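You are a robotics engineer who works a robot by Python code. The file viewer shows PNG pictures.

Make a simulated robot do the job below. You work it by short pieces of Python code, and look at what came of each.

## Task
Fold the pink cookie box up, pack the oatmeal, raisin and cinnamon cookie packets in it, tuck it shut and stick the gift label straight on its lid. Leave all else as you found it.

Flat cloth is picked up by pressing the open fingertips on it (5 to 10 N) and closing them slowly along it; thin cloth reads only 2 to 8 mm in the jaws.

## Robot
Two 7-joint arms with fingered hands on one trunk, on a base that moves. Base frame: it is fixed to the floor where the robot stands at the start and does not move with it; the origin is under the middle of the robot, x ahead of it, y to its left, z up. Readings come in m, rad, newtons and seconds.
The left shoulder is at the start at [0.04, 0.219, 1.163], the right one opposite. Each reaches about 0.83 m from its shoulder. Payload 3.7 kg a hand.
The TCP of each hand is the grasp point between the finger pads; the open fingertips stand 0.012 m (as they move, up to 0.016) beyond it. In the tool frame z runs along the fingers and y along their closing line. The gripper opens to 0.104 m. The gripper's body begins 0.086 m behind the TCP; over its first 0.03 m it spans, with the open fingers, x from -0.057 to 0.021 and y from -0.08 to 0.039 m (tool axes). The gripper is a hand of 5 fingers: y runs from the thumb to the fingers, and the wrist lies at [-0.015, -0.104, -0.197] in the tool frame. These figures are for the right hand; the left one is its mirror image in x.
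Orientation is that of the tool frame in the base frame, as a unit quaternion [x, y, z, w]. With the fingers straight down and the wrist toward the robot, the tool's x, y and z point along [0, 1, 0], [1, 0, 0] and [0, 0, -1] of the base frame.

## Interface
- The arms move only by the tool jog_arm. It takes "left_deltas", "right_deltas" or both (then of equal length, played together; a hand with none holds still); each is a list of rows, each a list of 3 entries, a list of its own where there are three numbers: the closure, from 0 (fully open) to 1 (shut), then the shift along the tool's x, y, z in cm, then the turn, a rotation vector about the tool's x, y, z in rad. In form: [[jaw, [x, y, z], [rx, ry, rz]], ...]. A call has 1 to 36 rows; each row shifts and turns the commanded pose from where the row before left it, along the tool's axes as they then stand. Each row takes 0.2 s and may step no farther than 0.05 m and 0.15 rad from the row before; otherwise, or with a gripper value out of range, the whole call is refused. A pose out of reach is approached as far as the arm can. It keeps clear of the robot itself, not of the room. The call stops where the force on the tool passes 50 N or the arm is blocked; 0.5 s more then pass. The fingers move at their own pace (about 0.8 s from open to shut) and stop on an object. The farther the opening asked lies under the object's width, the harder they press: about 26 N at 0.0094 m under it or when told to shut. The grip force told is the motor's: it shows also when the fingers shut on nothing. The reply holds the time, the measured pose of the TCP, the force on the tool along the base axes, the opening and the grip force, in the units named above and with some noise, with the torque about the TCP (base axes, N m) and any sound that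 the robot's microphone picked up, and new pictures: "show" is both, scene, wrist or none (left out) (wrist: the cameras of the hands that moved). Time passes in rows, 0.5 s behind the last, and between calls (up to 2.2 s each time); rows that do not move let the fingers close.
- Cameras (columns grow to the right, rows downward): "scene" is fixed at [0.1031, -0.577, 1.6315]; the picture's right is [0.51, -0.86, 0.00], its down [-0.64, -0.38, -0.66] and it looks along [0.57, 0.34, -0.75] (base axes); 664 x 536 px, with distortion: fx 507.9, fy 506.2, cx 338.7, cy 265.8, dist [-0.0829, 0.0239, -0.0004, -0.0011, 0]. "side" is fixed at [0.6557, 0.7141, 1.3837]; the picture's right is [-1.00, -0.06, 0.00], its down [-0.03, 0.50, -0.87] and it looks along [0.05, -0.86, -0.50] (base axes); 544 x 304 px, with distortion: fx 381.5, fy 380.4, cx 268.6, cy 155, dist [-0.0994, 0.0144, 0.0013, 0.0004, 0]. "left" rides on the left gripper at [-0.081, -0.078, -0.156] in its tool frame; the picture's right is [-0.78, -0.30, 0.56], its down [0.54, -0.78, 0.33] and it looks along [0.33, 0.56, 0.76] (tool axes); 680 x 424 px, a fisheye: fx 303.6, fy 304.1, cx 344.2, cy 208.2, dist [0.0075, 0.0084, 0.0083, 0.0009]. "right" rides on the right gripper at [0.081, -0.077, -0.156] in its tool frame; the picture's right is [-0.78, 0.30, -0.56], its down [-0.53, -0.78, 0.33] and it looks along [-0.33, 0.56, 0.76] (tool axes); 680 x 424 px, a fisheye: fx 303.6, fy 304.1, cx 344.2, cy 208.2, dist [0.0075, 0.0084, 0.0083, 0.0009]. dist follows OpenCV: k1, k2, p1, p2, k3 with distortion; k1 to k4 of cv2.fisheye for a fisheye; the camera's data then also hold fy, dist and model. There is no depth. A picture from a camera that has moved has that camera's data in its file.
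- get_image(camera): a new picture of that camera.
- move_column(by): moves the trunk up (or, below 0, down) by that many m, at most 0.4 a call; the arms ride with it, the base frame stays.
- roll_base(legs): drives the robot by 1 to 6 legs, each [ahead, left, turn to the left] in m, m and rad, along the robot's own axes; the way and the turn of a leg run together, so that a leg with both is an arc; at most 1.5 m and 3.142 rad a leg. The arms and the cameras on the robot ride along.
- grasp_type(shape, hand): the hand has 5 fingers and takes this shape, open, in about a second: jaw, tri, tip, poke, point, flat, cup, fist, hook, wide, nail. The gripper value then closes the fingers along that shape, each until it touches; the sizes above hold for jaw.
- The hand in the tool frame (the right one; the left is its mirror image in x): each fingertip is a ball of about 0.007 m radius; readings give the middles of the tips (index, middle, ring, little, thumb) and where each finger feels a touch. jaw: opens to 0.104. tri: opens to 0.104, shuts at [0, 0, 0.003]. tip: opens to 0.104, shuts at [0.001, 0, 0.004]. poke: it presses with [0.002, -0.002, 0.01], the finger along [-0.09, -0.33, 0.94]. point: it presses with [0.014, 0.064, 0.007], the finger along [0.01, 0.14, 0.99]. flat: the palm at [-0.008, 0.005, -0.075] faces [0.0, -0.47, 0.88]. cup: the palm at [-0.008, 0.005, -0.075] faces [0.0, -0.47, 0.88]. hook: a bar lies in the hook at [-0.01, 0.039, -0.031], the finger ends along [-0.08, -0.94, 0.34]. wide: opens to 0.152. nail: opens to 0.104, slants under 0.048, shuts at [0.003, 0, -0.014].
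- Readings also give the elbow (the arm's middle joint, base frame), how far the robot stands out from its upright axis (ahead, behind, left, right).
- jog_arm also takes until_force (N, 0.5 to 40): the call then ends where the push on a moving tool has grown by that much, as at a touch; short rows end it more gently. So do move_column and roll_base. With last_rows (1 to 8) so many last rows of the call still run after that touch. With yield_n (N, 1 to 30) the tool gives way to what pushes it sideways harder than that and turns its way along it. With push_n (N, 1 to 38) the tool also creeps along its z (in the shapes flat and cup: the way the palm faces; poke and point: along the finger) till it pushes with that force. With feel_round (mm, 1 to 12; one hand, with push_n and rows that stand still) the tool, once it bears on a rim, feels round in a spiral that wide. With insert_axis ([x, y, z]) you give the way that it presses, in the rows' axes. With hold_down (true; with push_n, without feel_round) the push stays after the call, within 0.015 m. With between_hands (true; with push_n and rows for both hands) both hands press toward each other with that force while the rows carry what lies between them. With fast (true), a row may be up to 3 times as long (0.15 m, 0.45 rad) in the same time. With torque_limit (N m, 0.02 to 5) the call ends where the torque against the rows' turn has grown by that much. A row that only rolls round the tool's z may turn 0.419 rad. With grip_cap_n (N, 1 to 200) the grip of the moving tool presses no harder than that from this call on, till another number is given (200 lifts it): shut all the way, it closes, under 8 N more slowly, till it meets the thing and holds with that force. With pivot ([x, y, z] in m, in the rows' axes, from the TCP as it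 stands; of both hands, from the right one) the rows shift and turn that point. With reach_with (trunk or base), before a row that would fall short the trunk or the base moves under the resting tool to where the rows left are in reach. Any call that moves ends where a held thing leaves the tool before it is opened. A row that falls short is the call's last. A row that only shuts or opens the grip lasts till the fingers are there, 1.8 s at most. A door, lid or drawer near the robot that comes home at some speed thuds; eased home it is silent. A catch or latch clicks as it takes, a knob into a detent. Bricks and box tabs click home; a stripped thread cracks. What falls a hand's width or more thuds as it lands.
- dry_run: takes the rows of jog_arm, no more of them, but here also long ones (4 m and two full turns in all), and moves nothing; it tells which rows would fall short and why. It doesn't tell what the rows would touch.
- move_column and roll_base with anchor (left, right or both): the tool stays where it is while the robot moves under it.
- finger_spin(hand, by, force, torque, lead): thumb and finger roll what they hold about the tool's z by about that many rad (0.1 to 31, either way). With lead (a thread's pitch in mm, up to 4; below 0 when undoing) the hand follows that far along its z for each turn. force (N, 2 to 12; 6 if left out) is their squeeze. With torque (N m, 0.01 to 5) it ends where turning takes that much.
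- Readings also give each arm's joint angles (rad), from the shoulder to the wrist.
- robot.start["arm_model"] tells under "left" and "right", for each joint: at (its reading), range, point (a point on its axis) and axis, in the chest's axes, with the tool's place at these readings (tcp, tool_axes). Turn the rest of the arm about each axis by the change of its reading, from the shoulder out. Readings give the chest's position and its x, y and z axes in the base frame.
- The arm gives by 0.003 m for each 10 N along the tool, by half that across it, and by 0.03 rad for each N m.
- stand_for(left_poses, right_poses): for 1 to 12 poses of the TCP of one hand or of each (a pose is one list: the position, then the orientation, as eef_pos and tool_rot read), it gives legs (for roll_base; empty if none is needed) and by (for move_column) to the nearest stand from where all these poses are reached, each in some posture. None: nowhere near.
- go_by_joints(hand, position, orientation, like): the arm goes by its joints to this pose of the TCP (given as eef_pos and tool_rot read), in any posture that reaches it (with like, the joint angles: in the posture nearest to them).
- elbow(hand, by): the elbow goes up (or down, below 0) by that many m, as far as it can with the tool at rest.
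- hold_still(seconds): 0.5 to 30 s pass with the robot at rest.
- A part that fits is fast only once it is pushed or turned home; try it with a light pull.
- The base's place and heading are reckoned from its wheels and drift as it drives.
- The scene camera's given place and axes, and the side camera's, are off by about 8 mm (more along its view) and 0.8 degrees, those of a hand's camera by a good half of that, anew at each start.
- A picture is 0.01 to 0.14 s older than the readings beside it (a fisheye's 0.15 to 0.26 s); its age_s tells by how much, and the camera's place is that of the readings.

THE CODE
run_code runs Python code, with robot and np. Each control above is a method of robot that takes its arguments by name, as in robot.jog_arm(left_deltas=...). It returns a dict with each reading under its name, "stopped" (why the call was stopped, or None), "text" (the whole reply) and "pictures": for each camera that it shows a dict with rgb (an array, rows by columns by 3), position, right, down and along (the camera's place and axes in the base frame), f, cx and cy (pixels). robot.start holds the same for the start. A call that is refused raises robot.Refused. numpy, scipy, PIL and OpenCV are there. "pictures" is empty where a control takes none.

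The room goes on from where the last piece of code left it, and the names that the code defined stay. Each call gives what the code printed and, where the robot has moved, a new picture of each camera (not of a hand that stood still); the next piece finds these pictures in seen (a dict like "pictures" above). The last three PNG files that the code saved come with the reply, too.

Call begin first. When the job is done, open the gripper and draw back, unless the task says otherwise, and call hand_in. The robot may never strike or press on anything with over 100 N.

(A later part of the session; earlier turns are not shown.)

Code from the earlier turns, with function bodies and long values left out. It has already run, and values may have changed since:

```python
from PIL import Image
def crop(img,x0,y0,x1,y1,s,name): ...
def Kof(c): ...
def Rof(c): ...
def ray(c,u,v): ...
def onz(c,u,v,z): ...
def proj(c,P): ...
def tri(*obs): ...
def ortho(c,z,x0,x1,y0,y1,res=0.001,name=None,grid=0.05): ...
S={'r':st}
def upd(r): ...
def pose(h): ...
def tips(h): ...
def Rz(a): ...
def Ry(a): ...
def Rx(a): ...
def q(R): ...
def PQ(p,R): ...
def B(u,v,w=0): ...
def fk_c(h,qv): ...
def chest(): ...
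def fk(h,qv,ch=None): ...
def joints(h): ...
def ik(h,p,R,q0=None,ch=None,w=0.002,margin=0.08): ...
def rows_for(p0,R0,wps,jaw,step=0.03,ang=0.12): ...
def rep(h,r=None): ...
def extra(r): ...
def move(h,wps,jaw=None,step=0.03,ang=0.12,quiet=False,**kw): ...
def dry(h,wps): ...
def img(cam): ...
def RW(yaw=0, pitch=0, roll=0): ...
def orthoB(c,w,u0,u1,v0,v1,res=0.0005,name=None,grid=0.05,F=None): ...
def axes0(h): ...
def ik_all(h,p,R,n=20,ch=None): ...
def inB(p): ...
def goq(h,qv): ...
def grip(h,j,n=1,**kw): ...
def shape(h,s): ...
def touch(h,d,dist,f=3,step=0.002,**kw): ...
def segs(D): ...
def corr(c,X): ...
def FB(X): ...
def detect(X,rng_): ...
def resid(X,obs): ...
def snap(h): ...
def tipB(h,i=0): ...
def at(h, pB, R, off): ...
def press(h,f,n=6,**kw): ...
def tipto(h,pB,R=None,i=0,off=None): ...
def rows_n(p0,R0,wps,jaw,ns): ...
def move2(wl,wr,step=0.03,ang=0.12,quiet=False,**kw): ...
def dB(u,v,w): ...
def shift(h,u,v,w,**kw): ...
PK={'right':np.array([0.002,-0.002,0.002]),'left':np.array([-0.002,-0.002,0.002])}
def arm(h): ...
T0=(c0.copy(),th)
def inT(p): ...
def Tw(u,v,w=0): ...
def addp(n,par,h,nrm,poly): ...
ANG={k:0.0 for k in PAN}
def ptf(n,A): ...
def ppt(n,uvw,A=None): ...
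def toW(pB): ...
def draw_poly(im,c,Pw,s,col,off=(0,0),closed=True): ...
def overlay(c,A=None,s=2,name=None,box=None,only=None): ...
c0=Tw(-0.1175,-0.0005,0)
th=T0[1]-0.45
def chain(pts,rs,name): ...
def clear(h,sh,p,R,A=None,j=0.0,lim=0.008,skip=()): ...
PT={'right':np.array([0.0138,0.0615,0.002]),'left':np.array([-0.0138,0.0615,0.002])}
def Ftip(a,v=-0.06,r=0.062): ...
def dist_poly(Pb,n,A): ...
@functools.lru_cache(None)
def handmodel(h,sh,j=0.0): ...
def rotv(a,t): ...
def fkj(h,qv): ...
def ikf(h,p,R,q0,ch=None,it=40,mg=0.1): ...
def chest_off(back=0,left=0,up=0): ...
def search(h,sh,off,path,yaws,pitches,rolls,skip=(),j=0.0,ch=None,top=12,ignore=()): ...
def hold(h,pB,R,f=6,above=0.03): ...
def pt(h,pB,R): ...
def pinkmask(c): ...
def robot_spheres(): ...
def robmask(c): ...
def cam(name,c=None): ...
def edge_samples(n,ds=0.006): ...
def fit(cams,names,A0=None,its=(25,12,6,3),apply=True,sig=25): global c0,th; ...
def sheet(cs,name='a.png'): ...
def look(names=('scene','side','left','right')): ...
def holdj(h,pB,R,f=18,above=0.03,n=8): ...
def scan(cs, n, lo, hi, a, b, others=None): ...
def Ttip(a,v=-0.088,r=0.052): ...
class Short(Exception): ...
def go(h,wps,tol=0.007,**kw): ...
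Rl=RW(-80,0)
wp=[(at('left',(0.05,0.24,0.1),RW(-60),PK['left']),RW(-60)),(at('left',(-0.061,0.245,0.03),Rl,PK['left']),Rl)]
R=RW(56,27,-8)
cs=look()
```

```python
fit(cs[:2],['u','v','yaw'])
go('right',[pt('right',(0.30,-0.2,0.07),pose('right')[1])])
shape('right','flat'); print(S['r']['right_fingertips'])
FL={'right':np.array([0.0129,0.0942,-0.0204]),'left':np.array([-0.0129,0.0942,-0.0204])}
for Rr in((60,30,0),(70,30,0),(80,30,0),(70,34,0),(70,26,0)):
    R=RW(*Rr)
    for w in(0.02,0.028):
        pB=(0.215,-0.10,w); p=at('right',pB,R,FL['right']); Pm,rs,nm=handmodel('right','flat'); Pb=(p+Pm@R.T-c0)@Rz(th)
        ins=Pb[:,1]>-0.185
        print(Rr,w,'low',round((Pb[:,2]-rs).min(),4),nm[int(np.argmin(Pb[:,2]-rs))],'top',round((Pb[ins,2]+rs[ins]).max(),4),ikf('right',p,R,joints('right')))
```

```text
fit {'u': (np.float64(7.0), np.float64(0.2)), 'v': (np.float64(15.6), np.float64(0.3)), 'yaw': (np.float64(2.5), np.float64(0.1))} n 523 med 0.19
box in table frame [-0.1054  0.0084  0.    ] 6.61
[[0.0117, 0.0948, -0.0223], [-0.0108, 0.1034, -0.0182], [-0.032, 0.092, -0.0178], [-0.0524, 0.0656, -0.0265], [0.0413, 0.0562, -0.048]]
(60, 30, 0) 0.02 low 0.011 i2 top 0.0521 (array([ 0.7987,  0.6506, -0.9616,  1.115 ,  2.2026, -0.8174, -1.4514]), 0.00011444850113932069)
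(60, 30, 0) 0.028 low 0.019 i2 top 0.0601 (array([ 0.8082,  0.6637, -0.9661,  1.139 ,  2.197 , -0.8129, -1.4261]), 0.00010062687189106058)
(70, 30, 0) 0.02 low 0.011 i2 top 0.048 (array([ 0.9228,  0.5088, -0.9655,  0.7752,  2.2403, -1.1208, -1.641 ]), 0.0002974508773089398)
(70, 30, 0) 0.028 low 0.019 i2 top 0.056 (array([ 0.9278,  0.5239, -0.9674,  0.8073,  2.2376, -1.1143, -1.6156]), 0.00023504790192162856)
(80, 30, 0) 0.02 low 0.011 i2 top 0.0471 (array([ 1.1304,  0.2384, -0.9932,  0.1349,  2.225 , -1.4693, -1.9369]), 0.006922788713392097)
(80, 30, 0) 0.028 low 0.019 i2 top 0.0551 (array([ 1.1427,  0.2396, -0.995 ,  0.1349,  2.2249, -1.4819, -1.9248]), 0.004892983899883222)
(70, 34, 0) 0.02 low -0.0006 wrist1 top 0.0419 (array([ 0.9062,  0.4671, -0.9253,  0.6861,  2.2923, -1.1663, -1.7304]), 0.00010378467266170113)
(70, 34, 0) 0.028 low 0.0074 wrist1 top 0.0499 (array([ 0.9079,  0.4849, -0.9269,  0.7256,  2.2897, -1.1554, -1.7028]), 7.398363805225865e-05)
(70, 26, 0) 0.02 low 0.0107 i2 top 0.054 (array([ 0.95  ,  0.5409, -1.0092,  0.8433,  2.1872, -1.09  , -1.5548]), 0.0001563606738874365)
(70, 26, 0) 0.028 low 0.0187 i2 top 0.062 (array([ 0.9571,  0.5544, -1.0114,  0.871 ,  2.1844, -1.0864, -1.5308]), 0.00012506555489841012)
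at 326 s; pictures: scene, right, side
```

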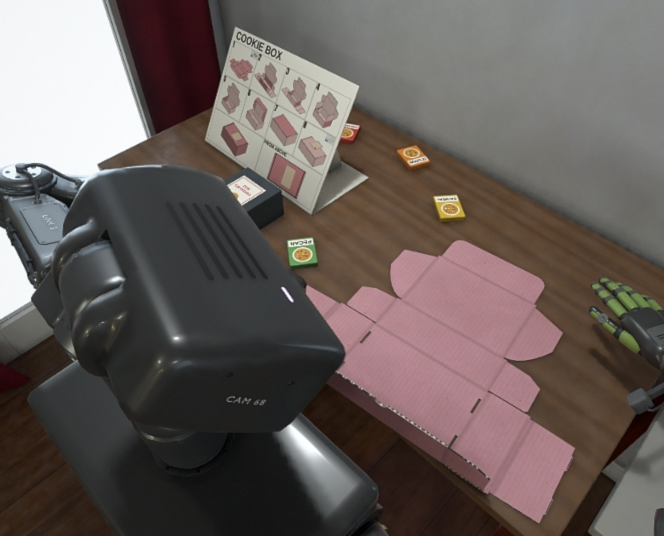

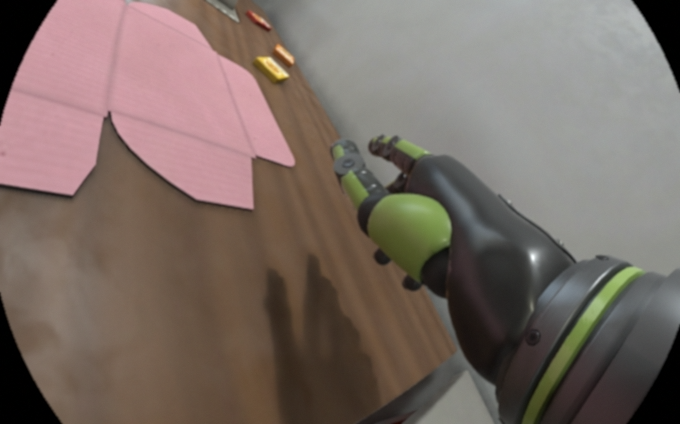

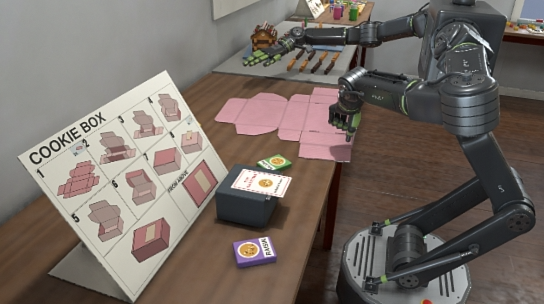

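```python
Rf=RW(66,32,0)
def fl(pB,R=None,h='right'): R=Rf if R is None else R; return (at(h,pB,R,FL[h]),R)
go('right',[fl((0.245,-0.205,0.05)),fl((0.245,-0.205,0.021))],step=0.015); print(tipB('right'),tipB('right',1));arm('right')
Rl=RW(-80,0)
go('left',[(at('left',(-0.060,0.245,0.025),Rl,PK['left']),Rl)])
touch('left',[0,0,-1],0.03,1.5,quiet=True); print(tipB('left'))
shift('left',0,0,-0.007,step=0.001); print(tipB('left'))
cs=look();fit([cs[0],cs[1],cs[3]],['K'],A0={**ANG,'K':10},apply=False);sheet(cs)
```

```text
> right hand out of reach, approached as far as the arm can: row 6 (row 6: the arm is stretched; short by 0.006 m and 0.017 rad)
   > right joints allow a turn about the tool's z of: [0.0, 0.0]
right p [ 0.7102 -0.7589  0.8341] F [-0.4, 0.1, 0.5] M [0.01, 0.0, -0.02] gap 0.0963 gf 0.2 stop None
right q [ 1.127  0.424 -0.885  0.213  2.238 -1.407 -1.831] elbowB [-0.091 -0.332  0.199] wristB [ 0.16  -0.451  0.104]
Traceback (most recent call last):
  File "code39", line 4, in <module>
    go('right',[fl((0.245,-0.205,0.05)),fl((0.245,-0.205,0.021))],step=0.015); print(tipB('right'),tipB('right',1));arm('right')
    ~~^^^^^^^^^^^^^^^^^^^^^^^^^^^^^^^^^^^^^^^^^^^^^^^^^^^^^^^^^^^^^^^^^^^^^^^
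  File "code34", line 11, in go
    extra(r);rep(h);arm(h); raise Short('%s off by %.4f m %.3f rad'%(h,e,ea))
                            ^^^^^^^^^^^^^^^^^^^^^^^^^^^^^^^^^^^^^^^^^^^^^^^^^
Short: right off by 0.0349 m 0.027 rad
at 328 s; pictures: scene, right, side
```

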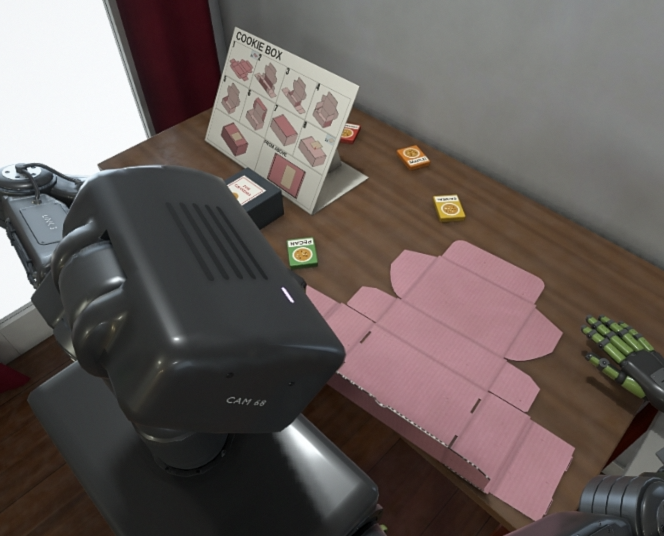

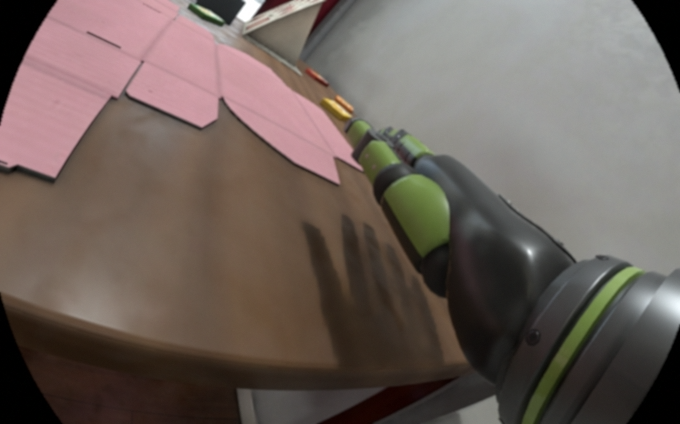

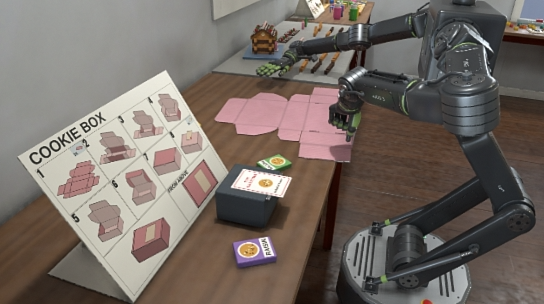

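```python
go('right',[fl((0.225,-0.195,0.06),RW(62,32,0))])
r=upd(robot.move_column(by=-0.09,anchor='both')); extra(r); arm('right');arm('left')
Rf=RW(64,32,0)
go('right',[fl((0.245,-0.205,0.05)),fl((0.245,-0.205,0.021))],step=0.015); print(tipB('right'),tipB('right',1));arm('right')
Rl=RW(-80,0)
go('left',[(at('left',(-0.060,0.245,0.025),Rl,PK['left']),Rl)])
touch('left',[0,0,-1],0.03,1.5,quiet=True); print(tipB('left'))
shift('left',0,0,-0.007,step=0.001); print(tipB('left'))
cs=look();fit([cs[0],cs[1],cs[3]],['K'],A0={**ANG,'K':10},apply=False);sheet(cs)
```

```text
right q [ 1.012  0.785 -0.902  1.042  2.271 -1.121 -1.374] elbowB [-0.168 -0.42   0.112] wristB [ 0.125 -0.435  0.107]
left q [ 0.717  1.576 -0.656  2.41   1.95  -1.047 -0.572] elbowB [-0.246  0.564  0.227] wristB [-0.059  0.338  0.24 ]
[ 0.2461 -0.2067  0.0251] [ 0.2719 -0.207   0.0257]
right q [ 1.058  0.623 -0.881  0.679  2.251 -1.269 -1.566] elbowB [-0.132 -0.383  0.107] wristB [ 0.151 -0.45   0.067]
[-0.0606  0.2442  0.007 ]
   > left_touch: [[-0.0029, 0.0021, 0.0093], -, -, -, -]
   > left joints allow a turn about the tool's z of: [3.316, -0.175]
left p [ 0.4877 -0.2117  0.8501] F [0.1, -1.3, 6.6] M [-0.04, 0.0, 0.0] gap 0.0002 gf 0.0 stop None
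[-0.0615  0.2443  0.0051]
fit {'K': (np.float64(13.0), np.float64(0.1))} n 477 med 0.61
at 338 s; pictures: scene, right, left, side, a.png
```

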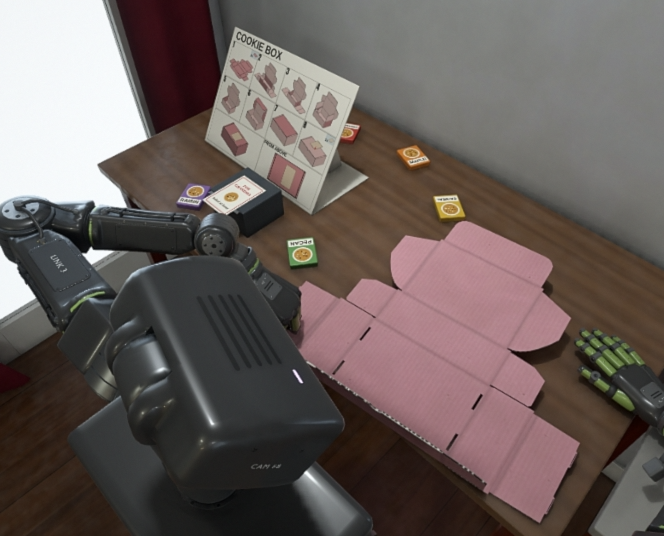

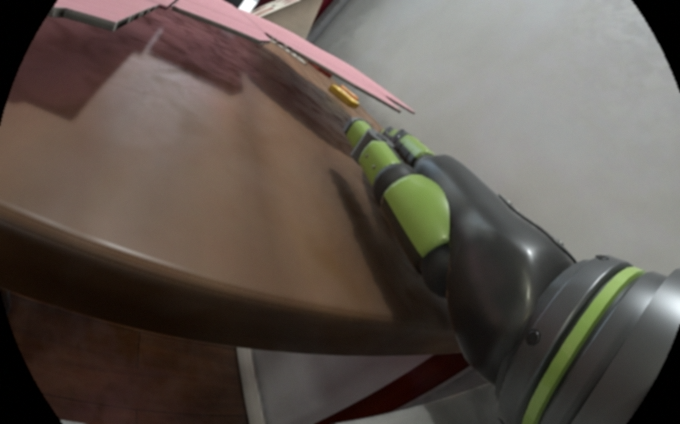

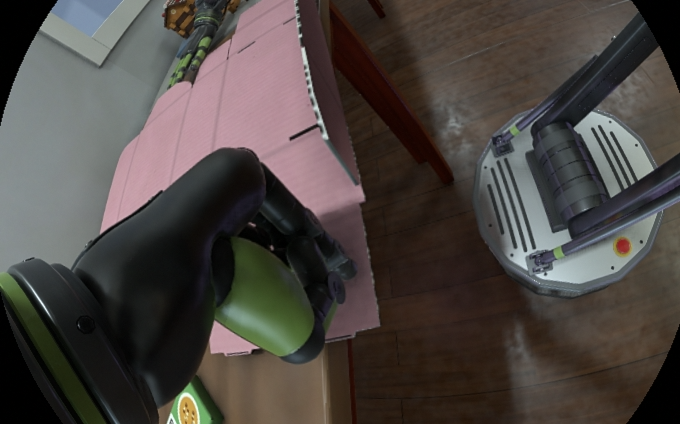

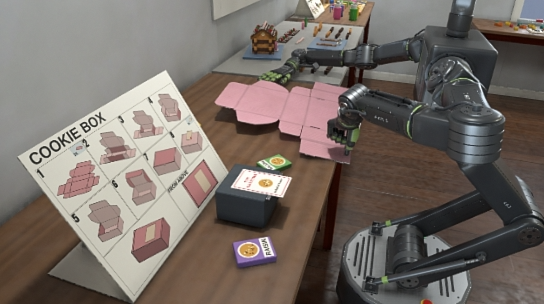

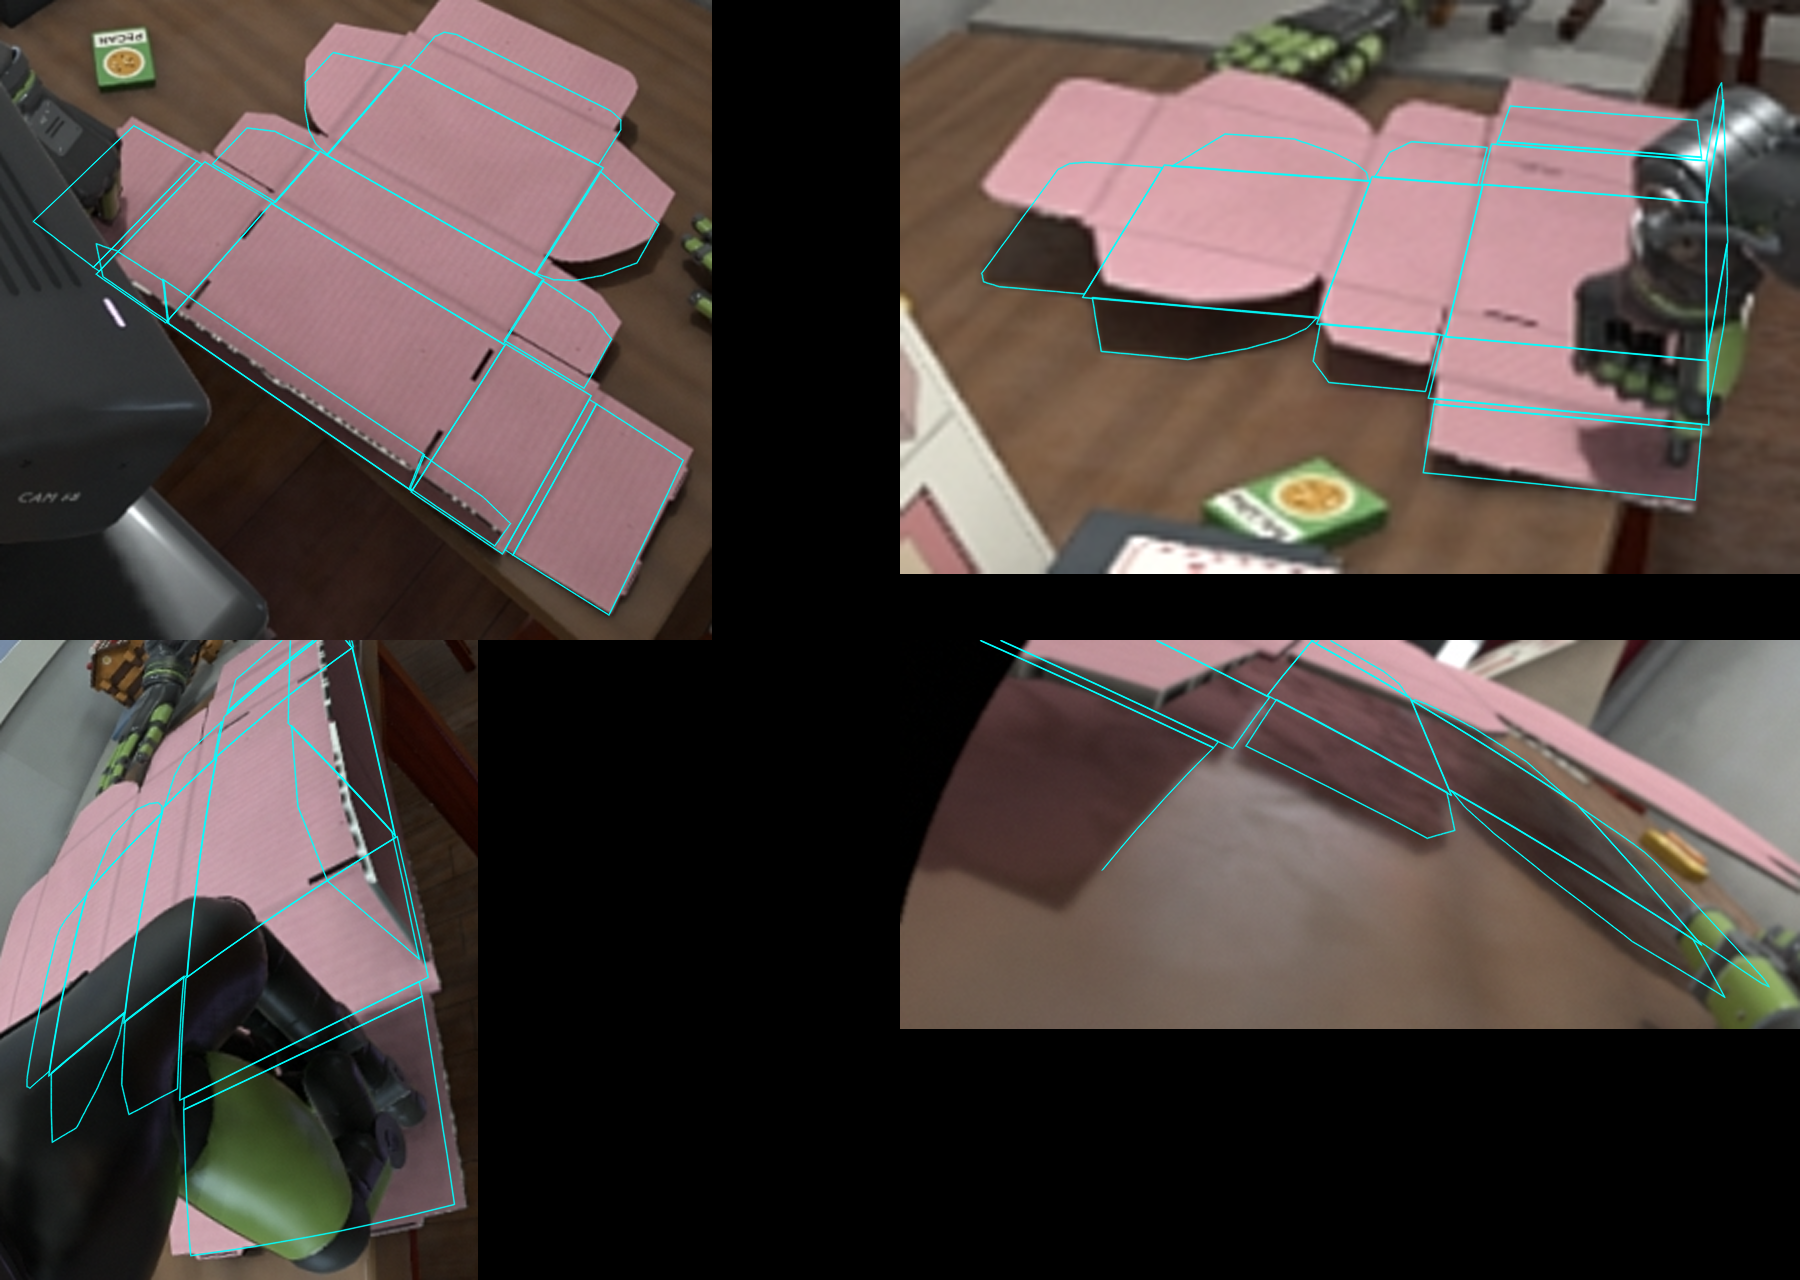

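```python
shift('left',0,0,-0.002,step=0.001,quiet=True)
go('right',[fl((0.25,-0.125,0.020))],step=0.008); print(tipB('right'),S['r'].get('right_touch'),S['r']['right_contact_force'])
c1=look(('scene','side'))
shift('left',0,0,0.011,step=0.0007,quiet=True); shift('left',0,0,0.04,quiet=True)
cs=look(); print(S['r'].get('right_touch'));fit(cs[:2],['u','v','yaw','K','lid'],A0={**ANG,'K':10},apply=False);sheet(c1+cs)
```

```text
[ 0.2483 -0.1262  0.0231] None [-0.2, 0.2, -0.3]
[[0.0129, 0.057, -0.0697], None, None, None, None]
fit {'u': (np.float64(13.8), np.float64(0.3)), 'v': (np.float64(-2.0), np.float64(0.4)), 'yaw': (np.float64(0.4), np.float64(0.1)), 'K': (np.float64(33.2), np.float64(0.9)), 'lid': (np.float64(-29.3), np.float64(1.1))} n 446 med 0.6
at 346 s; pictures: scene, right, left, side, a.png
```

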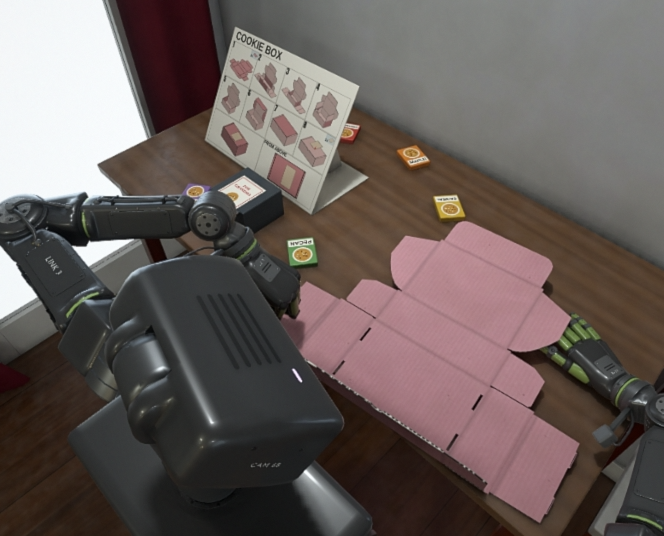

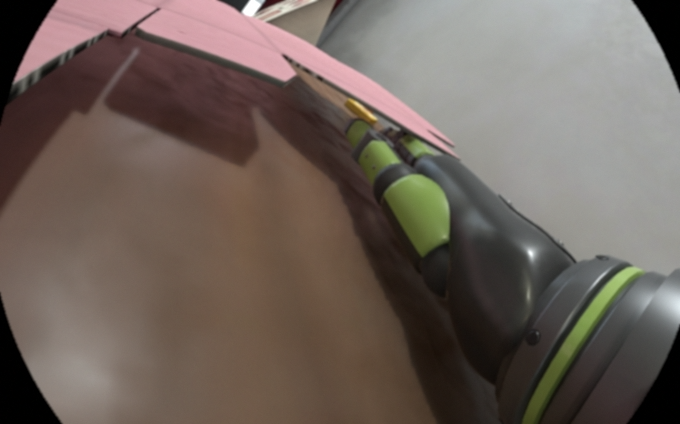

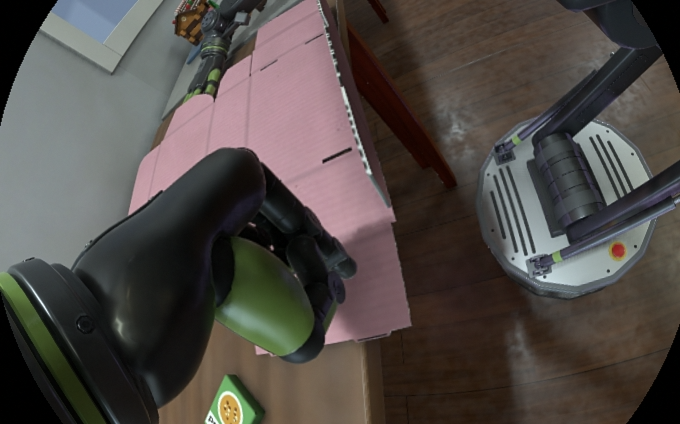

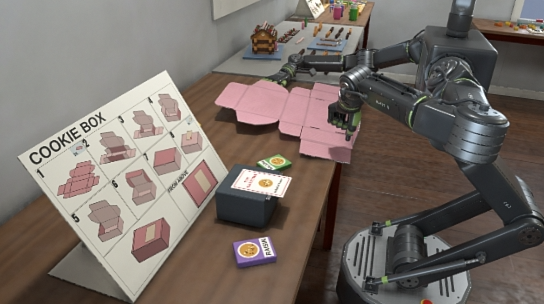

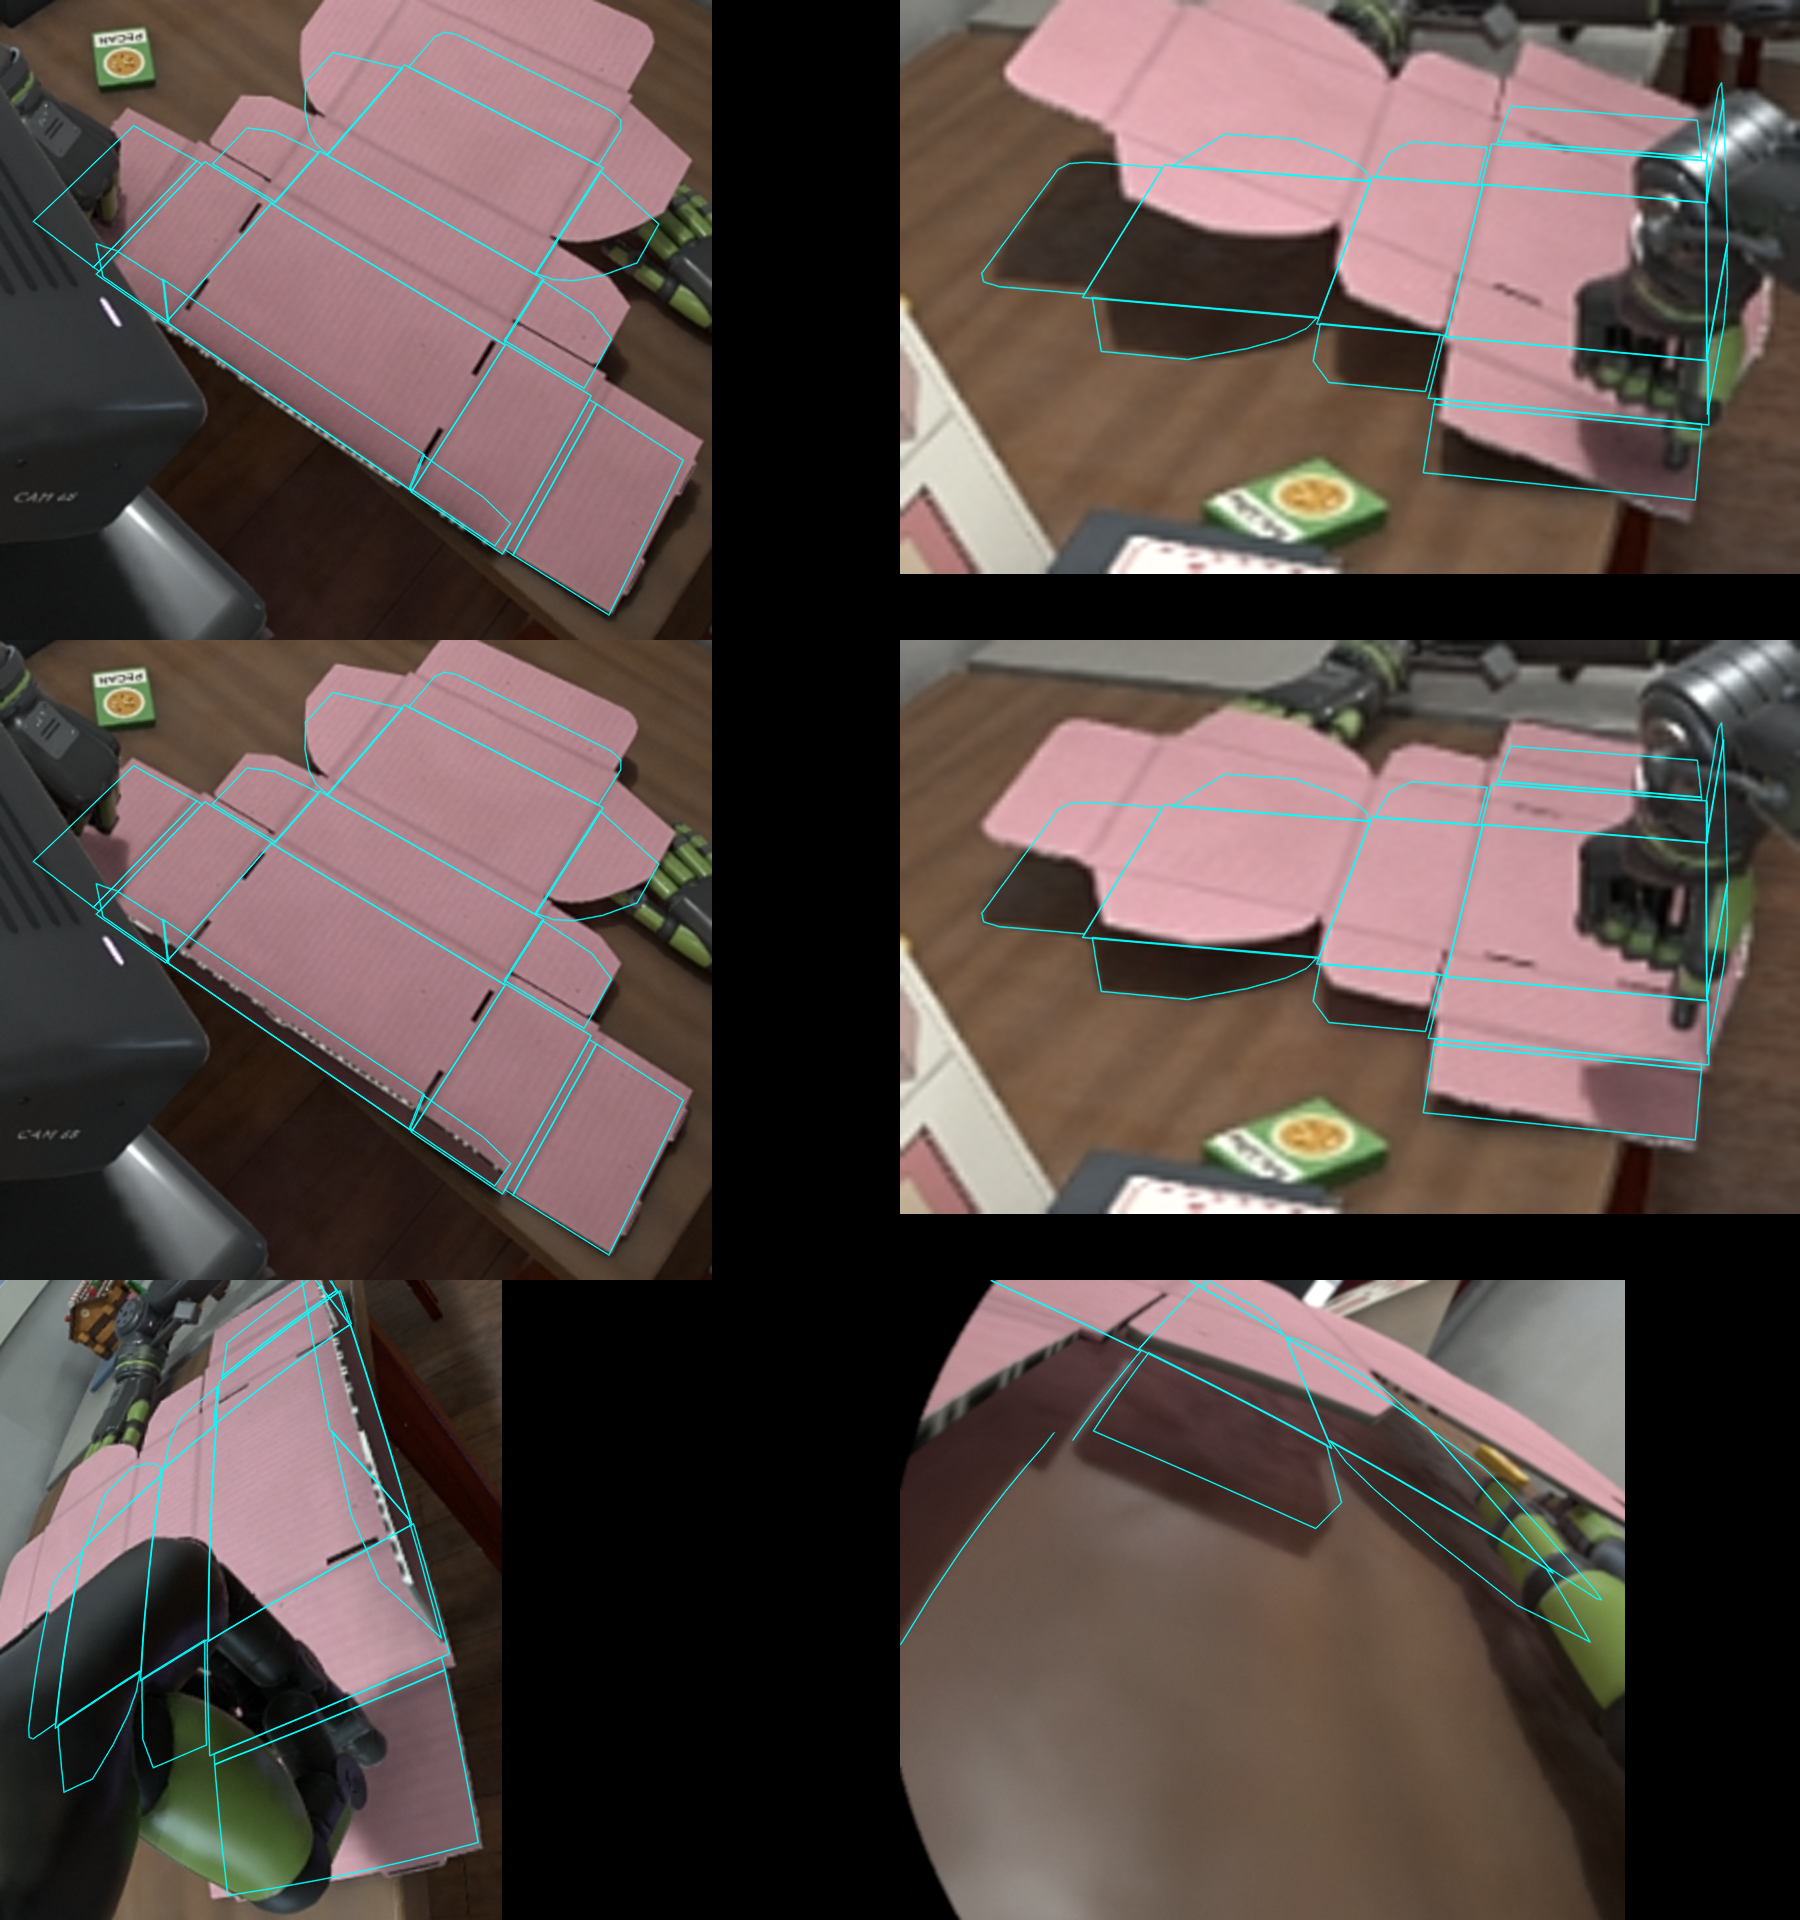

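```python
go('left',[(at('left',(-0.03,0.24,0.13),RW(-80),PK['left']),RW(-80))])
shape('left','jaw')
R=RW(-80)
go('left',[(at('left',(0.01,0.02,0.11),R,(0,0,0.01)),R)]); arm('left')
go('left',[(at('left',(0.01,0.02,0.028),R,(0,0,0.01)),R)],step=0.015)
touch('left',[0,0,-1],0.036,9,quiet=True); print(inB(pose('left')[0]))
r=upd(robot.jog_arm(left_deltas=[[0,[0,0,0],[0,0,0]]]*8,push_n=18,hold_down=True)); print(inB(pose('left')[0]),r['left_contact_force'])
cs=look(); print(S['r']['right_mean force']); fit(cs[:2],['u','v','yaw','K','lid','dR'],A0={**ANG,'K':12});sheet(cs)
```

```text
left q [ 1.274  0.557 -0.88   2.101  1.503 -1.511  0.147] elbowB [-0.014  0.373  0.157] wristB [0.003 0.129 0.319]
[0.0087 0.02   0.0089]
[0.0098 0.0203 0.007 ] [-1.1, 4.8, 18.0]
[0.71, -0.36, -1.19]
fit {'u': (np.float64(8.9), np.float64(0.6)), 'v': (np.float64(0.7), np.float64(0.5)), 'yaw': (np.float64(-3.0), np.float64(0.2)), 'K': (np.float64(5.4), np.float64(0.8)), 'lid': (np.float64(8.7), np.float64(1.2)), 'dR': (np.float64(32.5), np.float64(4.0))} n 285 med 0.66
box in table frame [-0.0966  0.0101  0.    ] 3.65
at 361 s; pictures: scene, right, left, side, a.png
```

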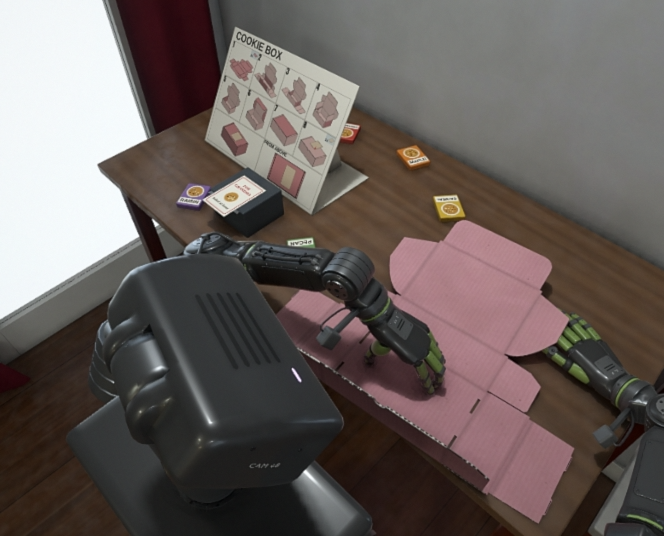

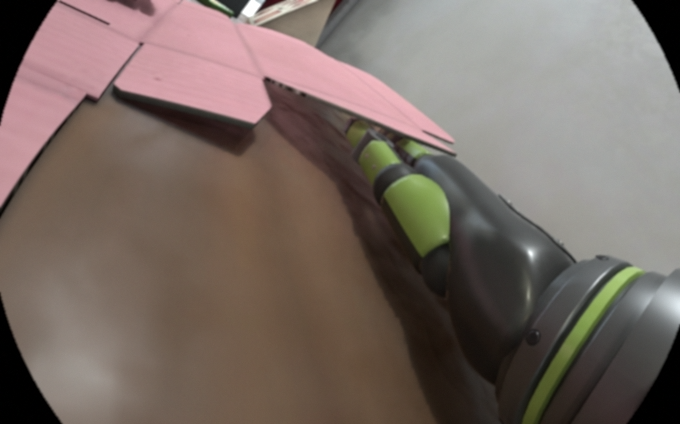

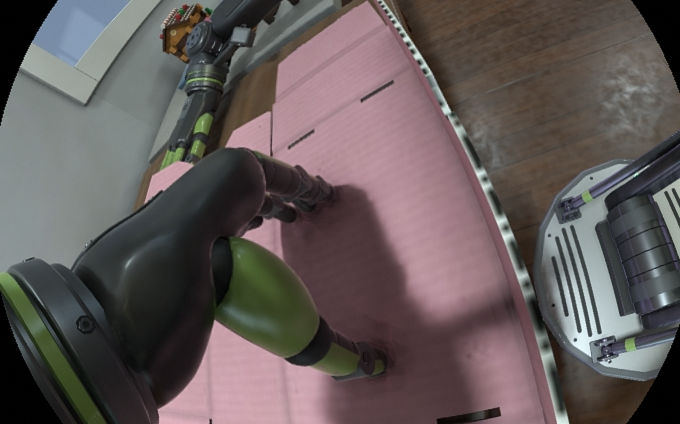

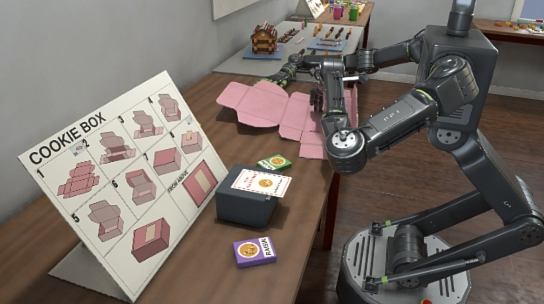

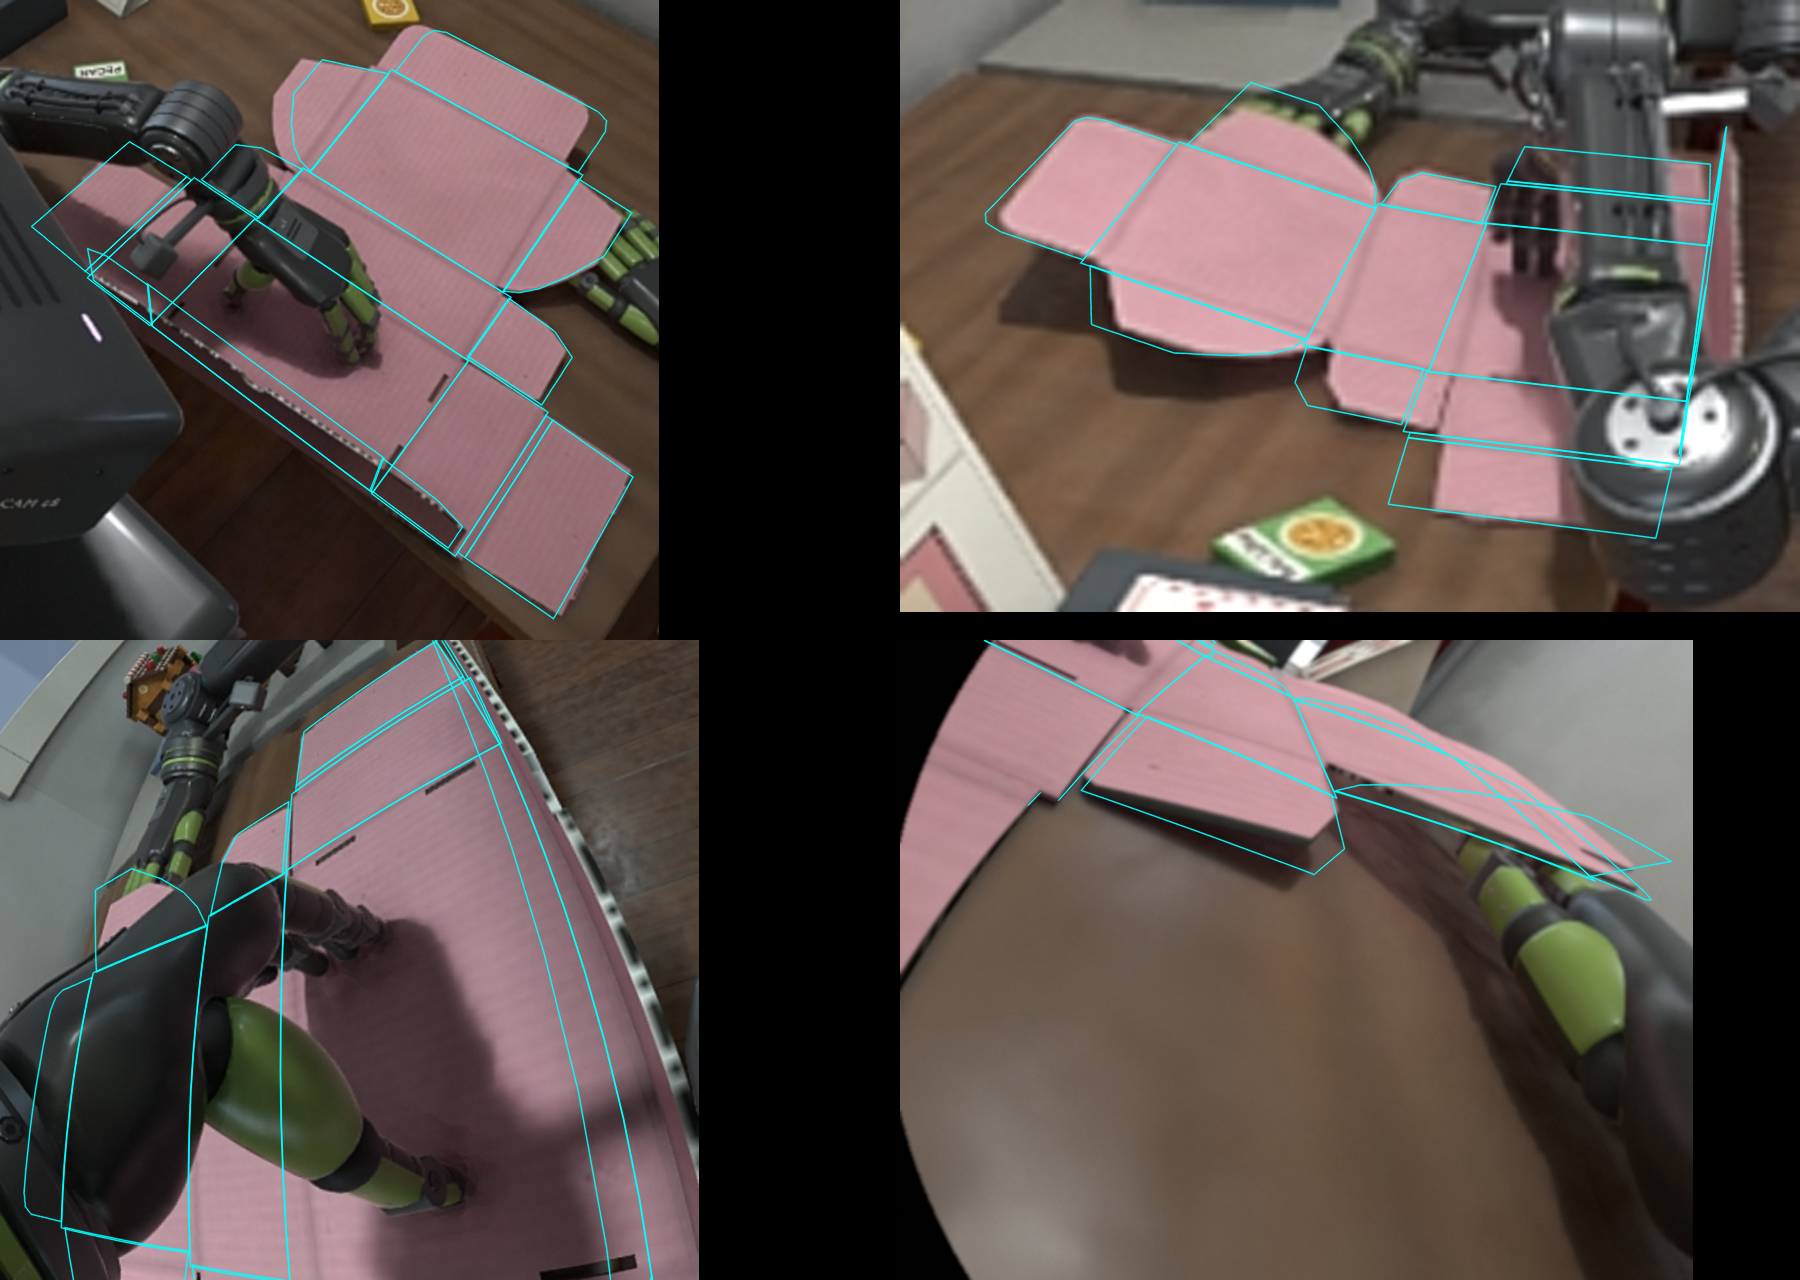

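```python
def setbox(u,v,yaw):
    global c0,th
    c0=Tw(u,v,0); th=T0[1]+yaw
setbox(-0.1054,0.0084,6.61); ANG.update(K=12,lid=2,dR=0)
fit(cs[:2],['u','v','yaw','K','lid','dR'],its=(6,4,3),sig=8); sheet(cs)
ims=[]
for c in cs[:2]:
    im=c['rgb'].copy(); im[pinkmask(c),1]=255; im[robmask(c),2]=200; o=np.zeros((536,664,3),np.uint8);o[:im.shape[0],:im.shape[1]]=im; ims.append(o)
Image.fromarray(np.hstack(ims)).save('b.png')
```

```text
fit {'u': (np.float64(-1.1), np.float64(0.3)), 'v': (np.float64(0.5), np.float64(0.3)), 'yaw': (np.float64(0.1), np.float64(0.1)), 'K': (np.float64(10.0), np.float64(0.6)), 'lid': (np.float64(5.0), np.float64(0.9)), 'dR': (np.float64(7.7), np.float64(4.2))} n 354 med 0.24
box in table frame [-0.1065  0.0088  0.    ] 6.74
at 361 s; pictures: a.png, b.png
```

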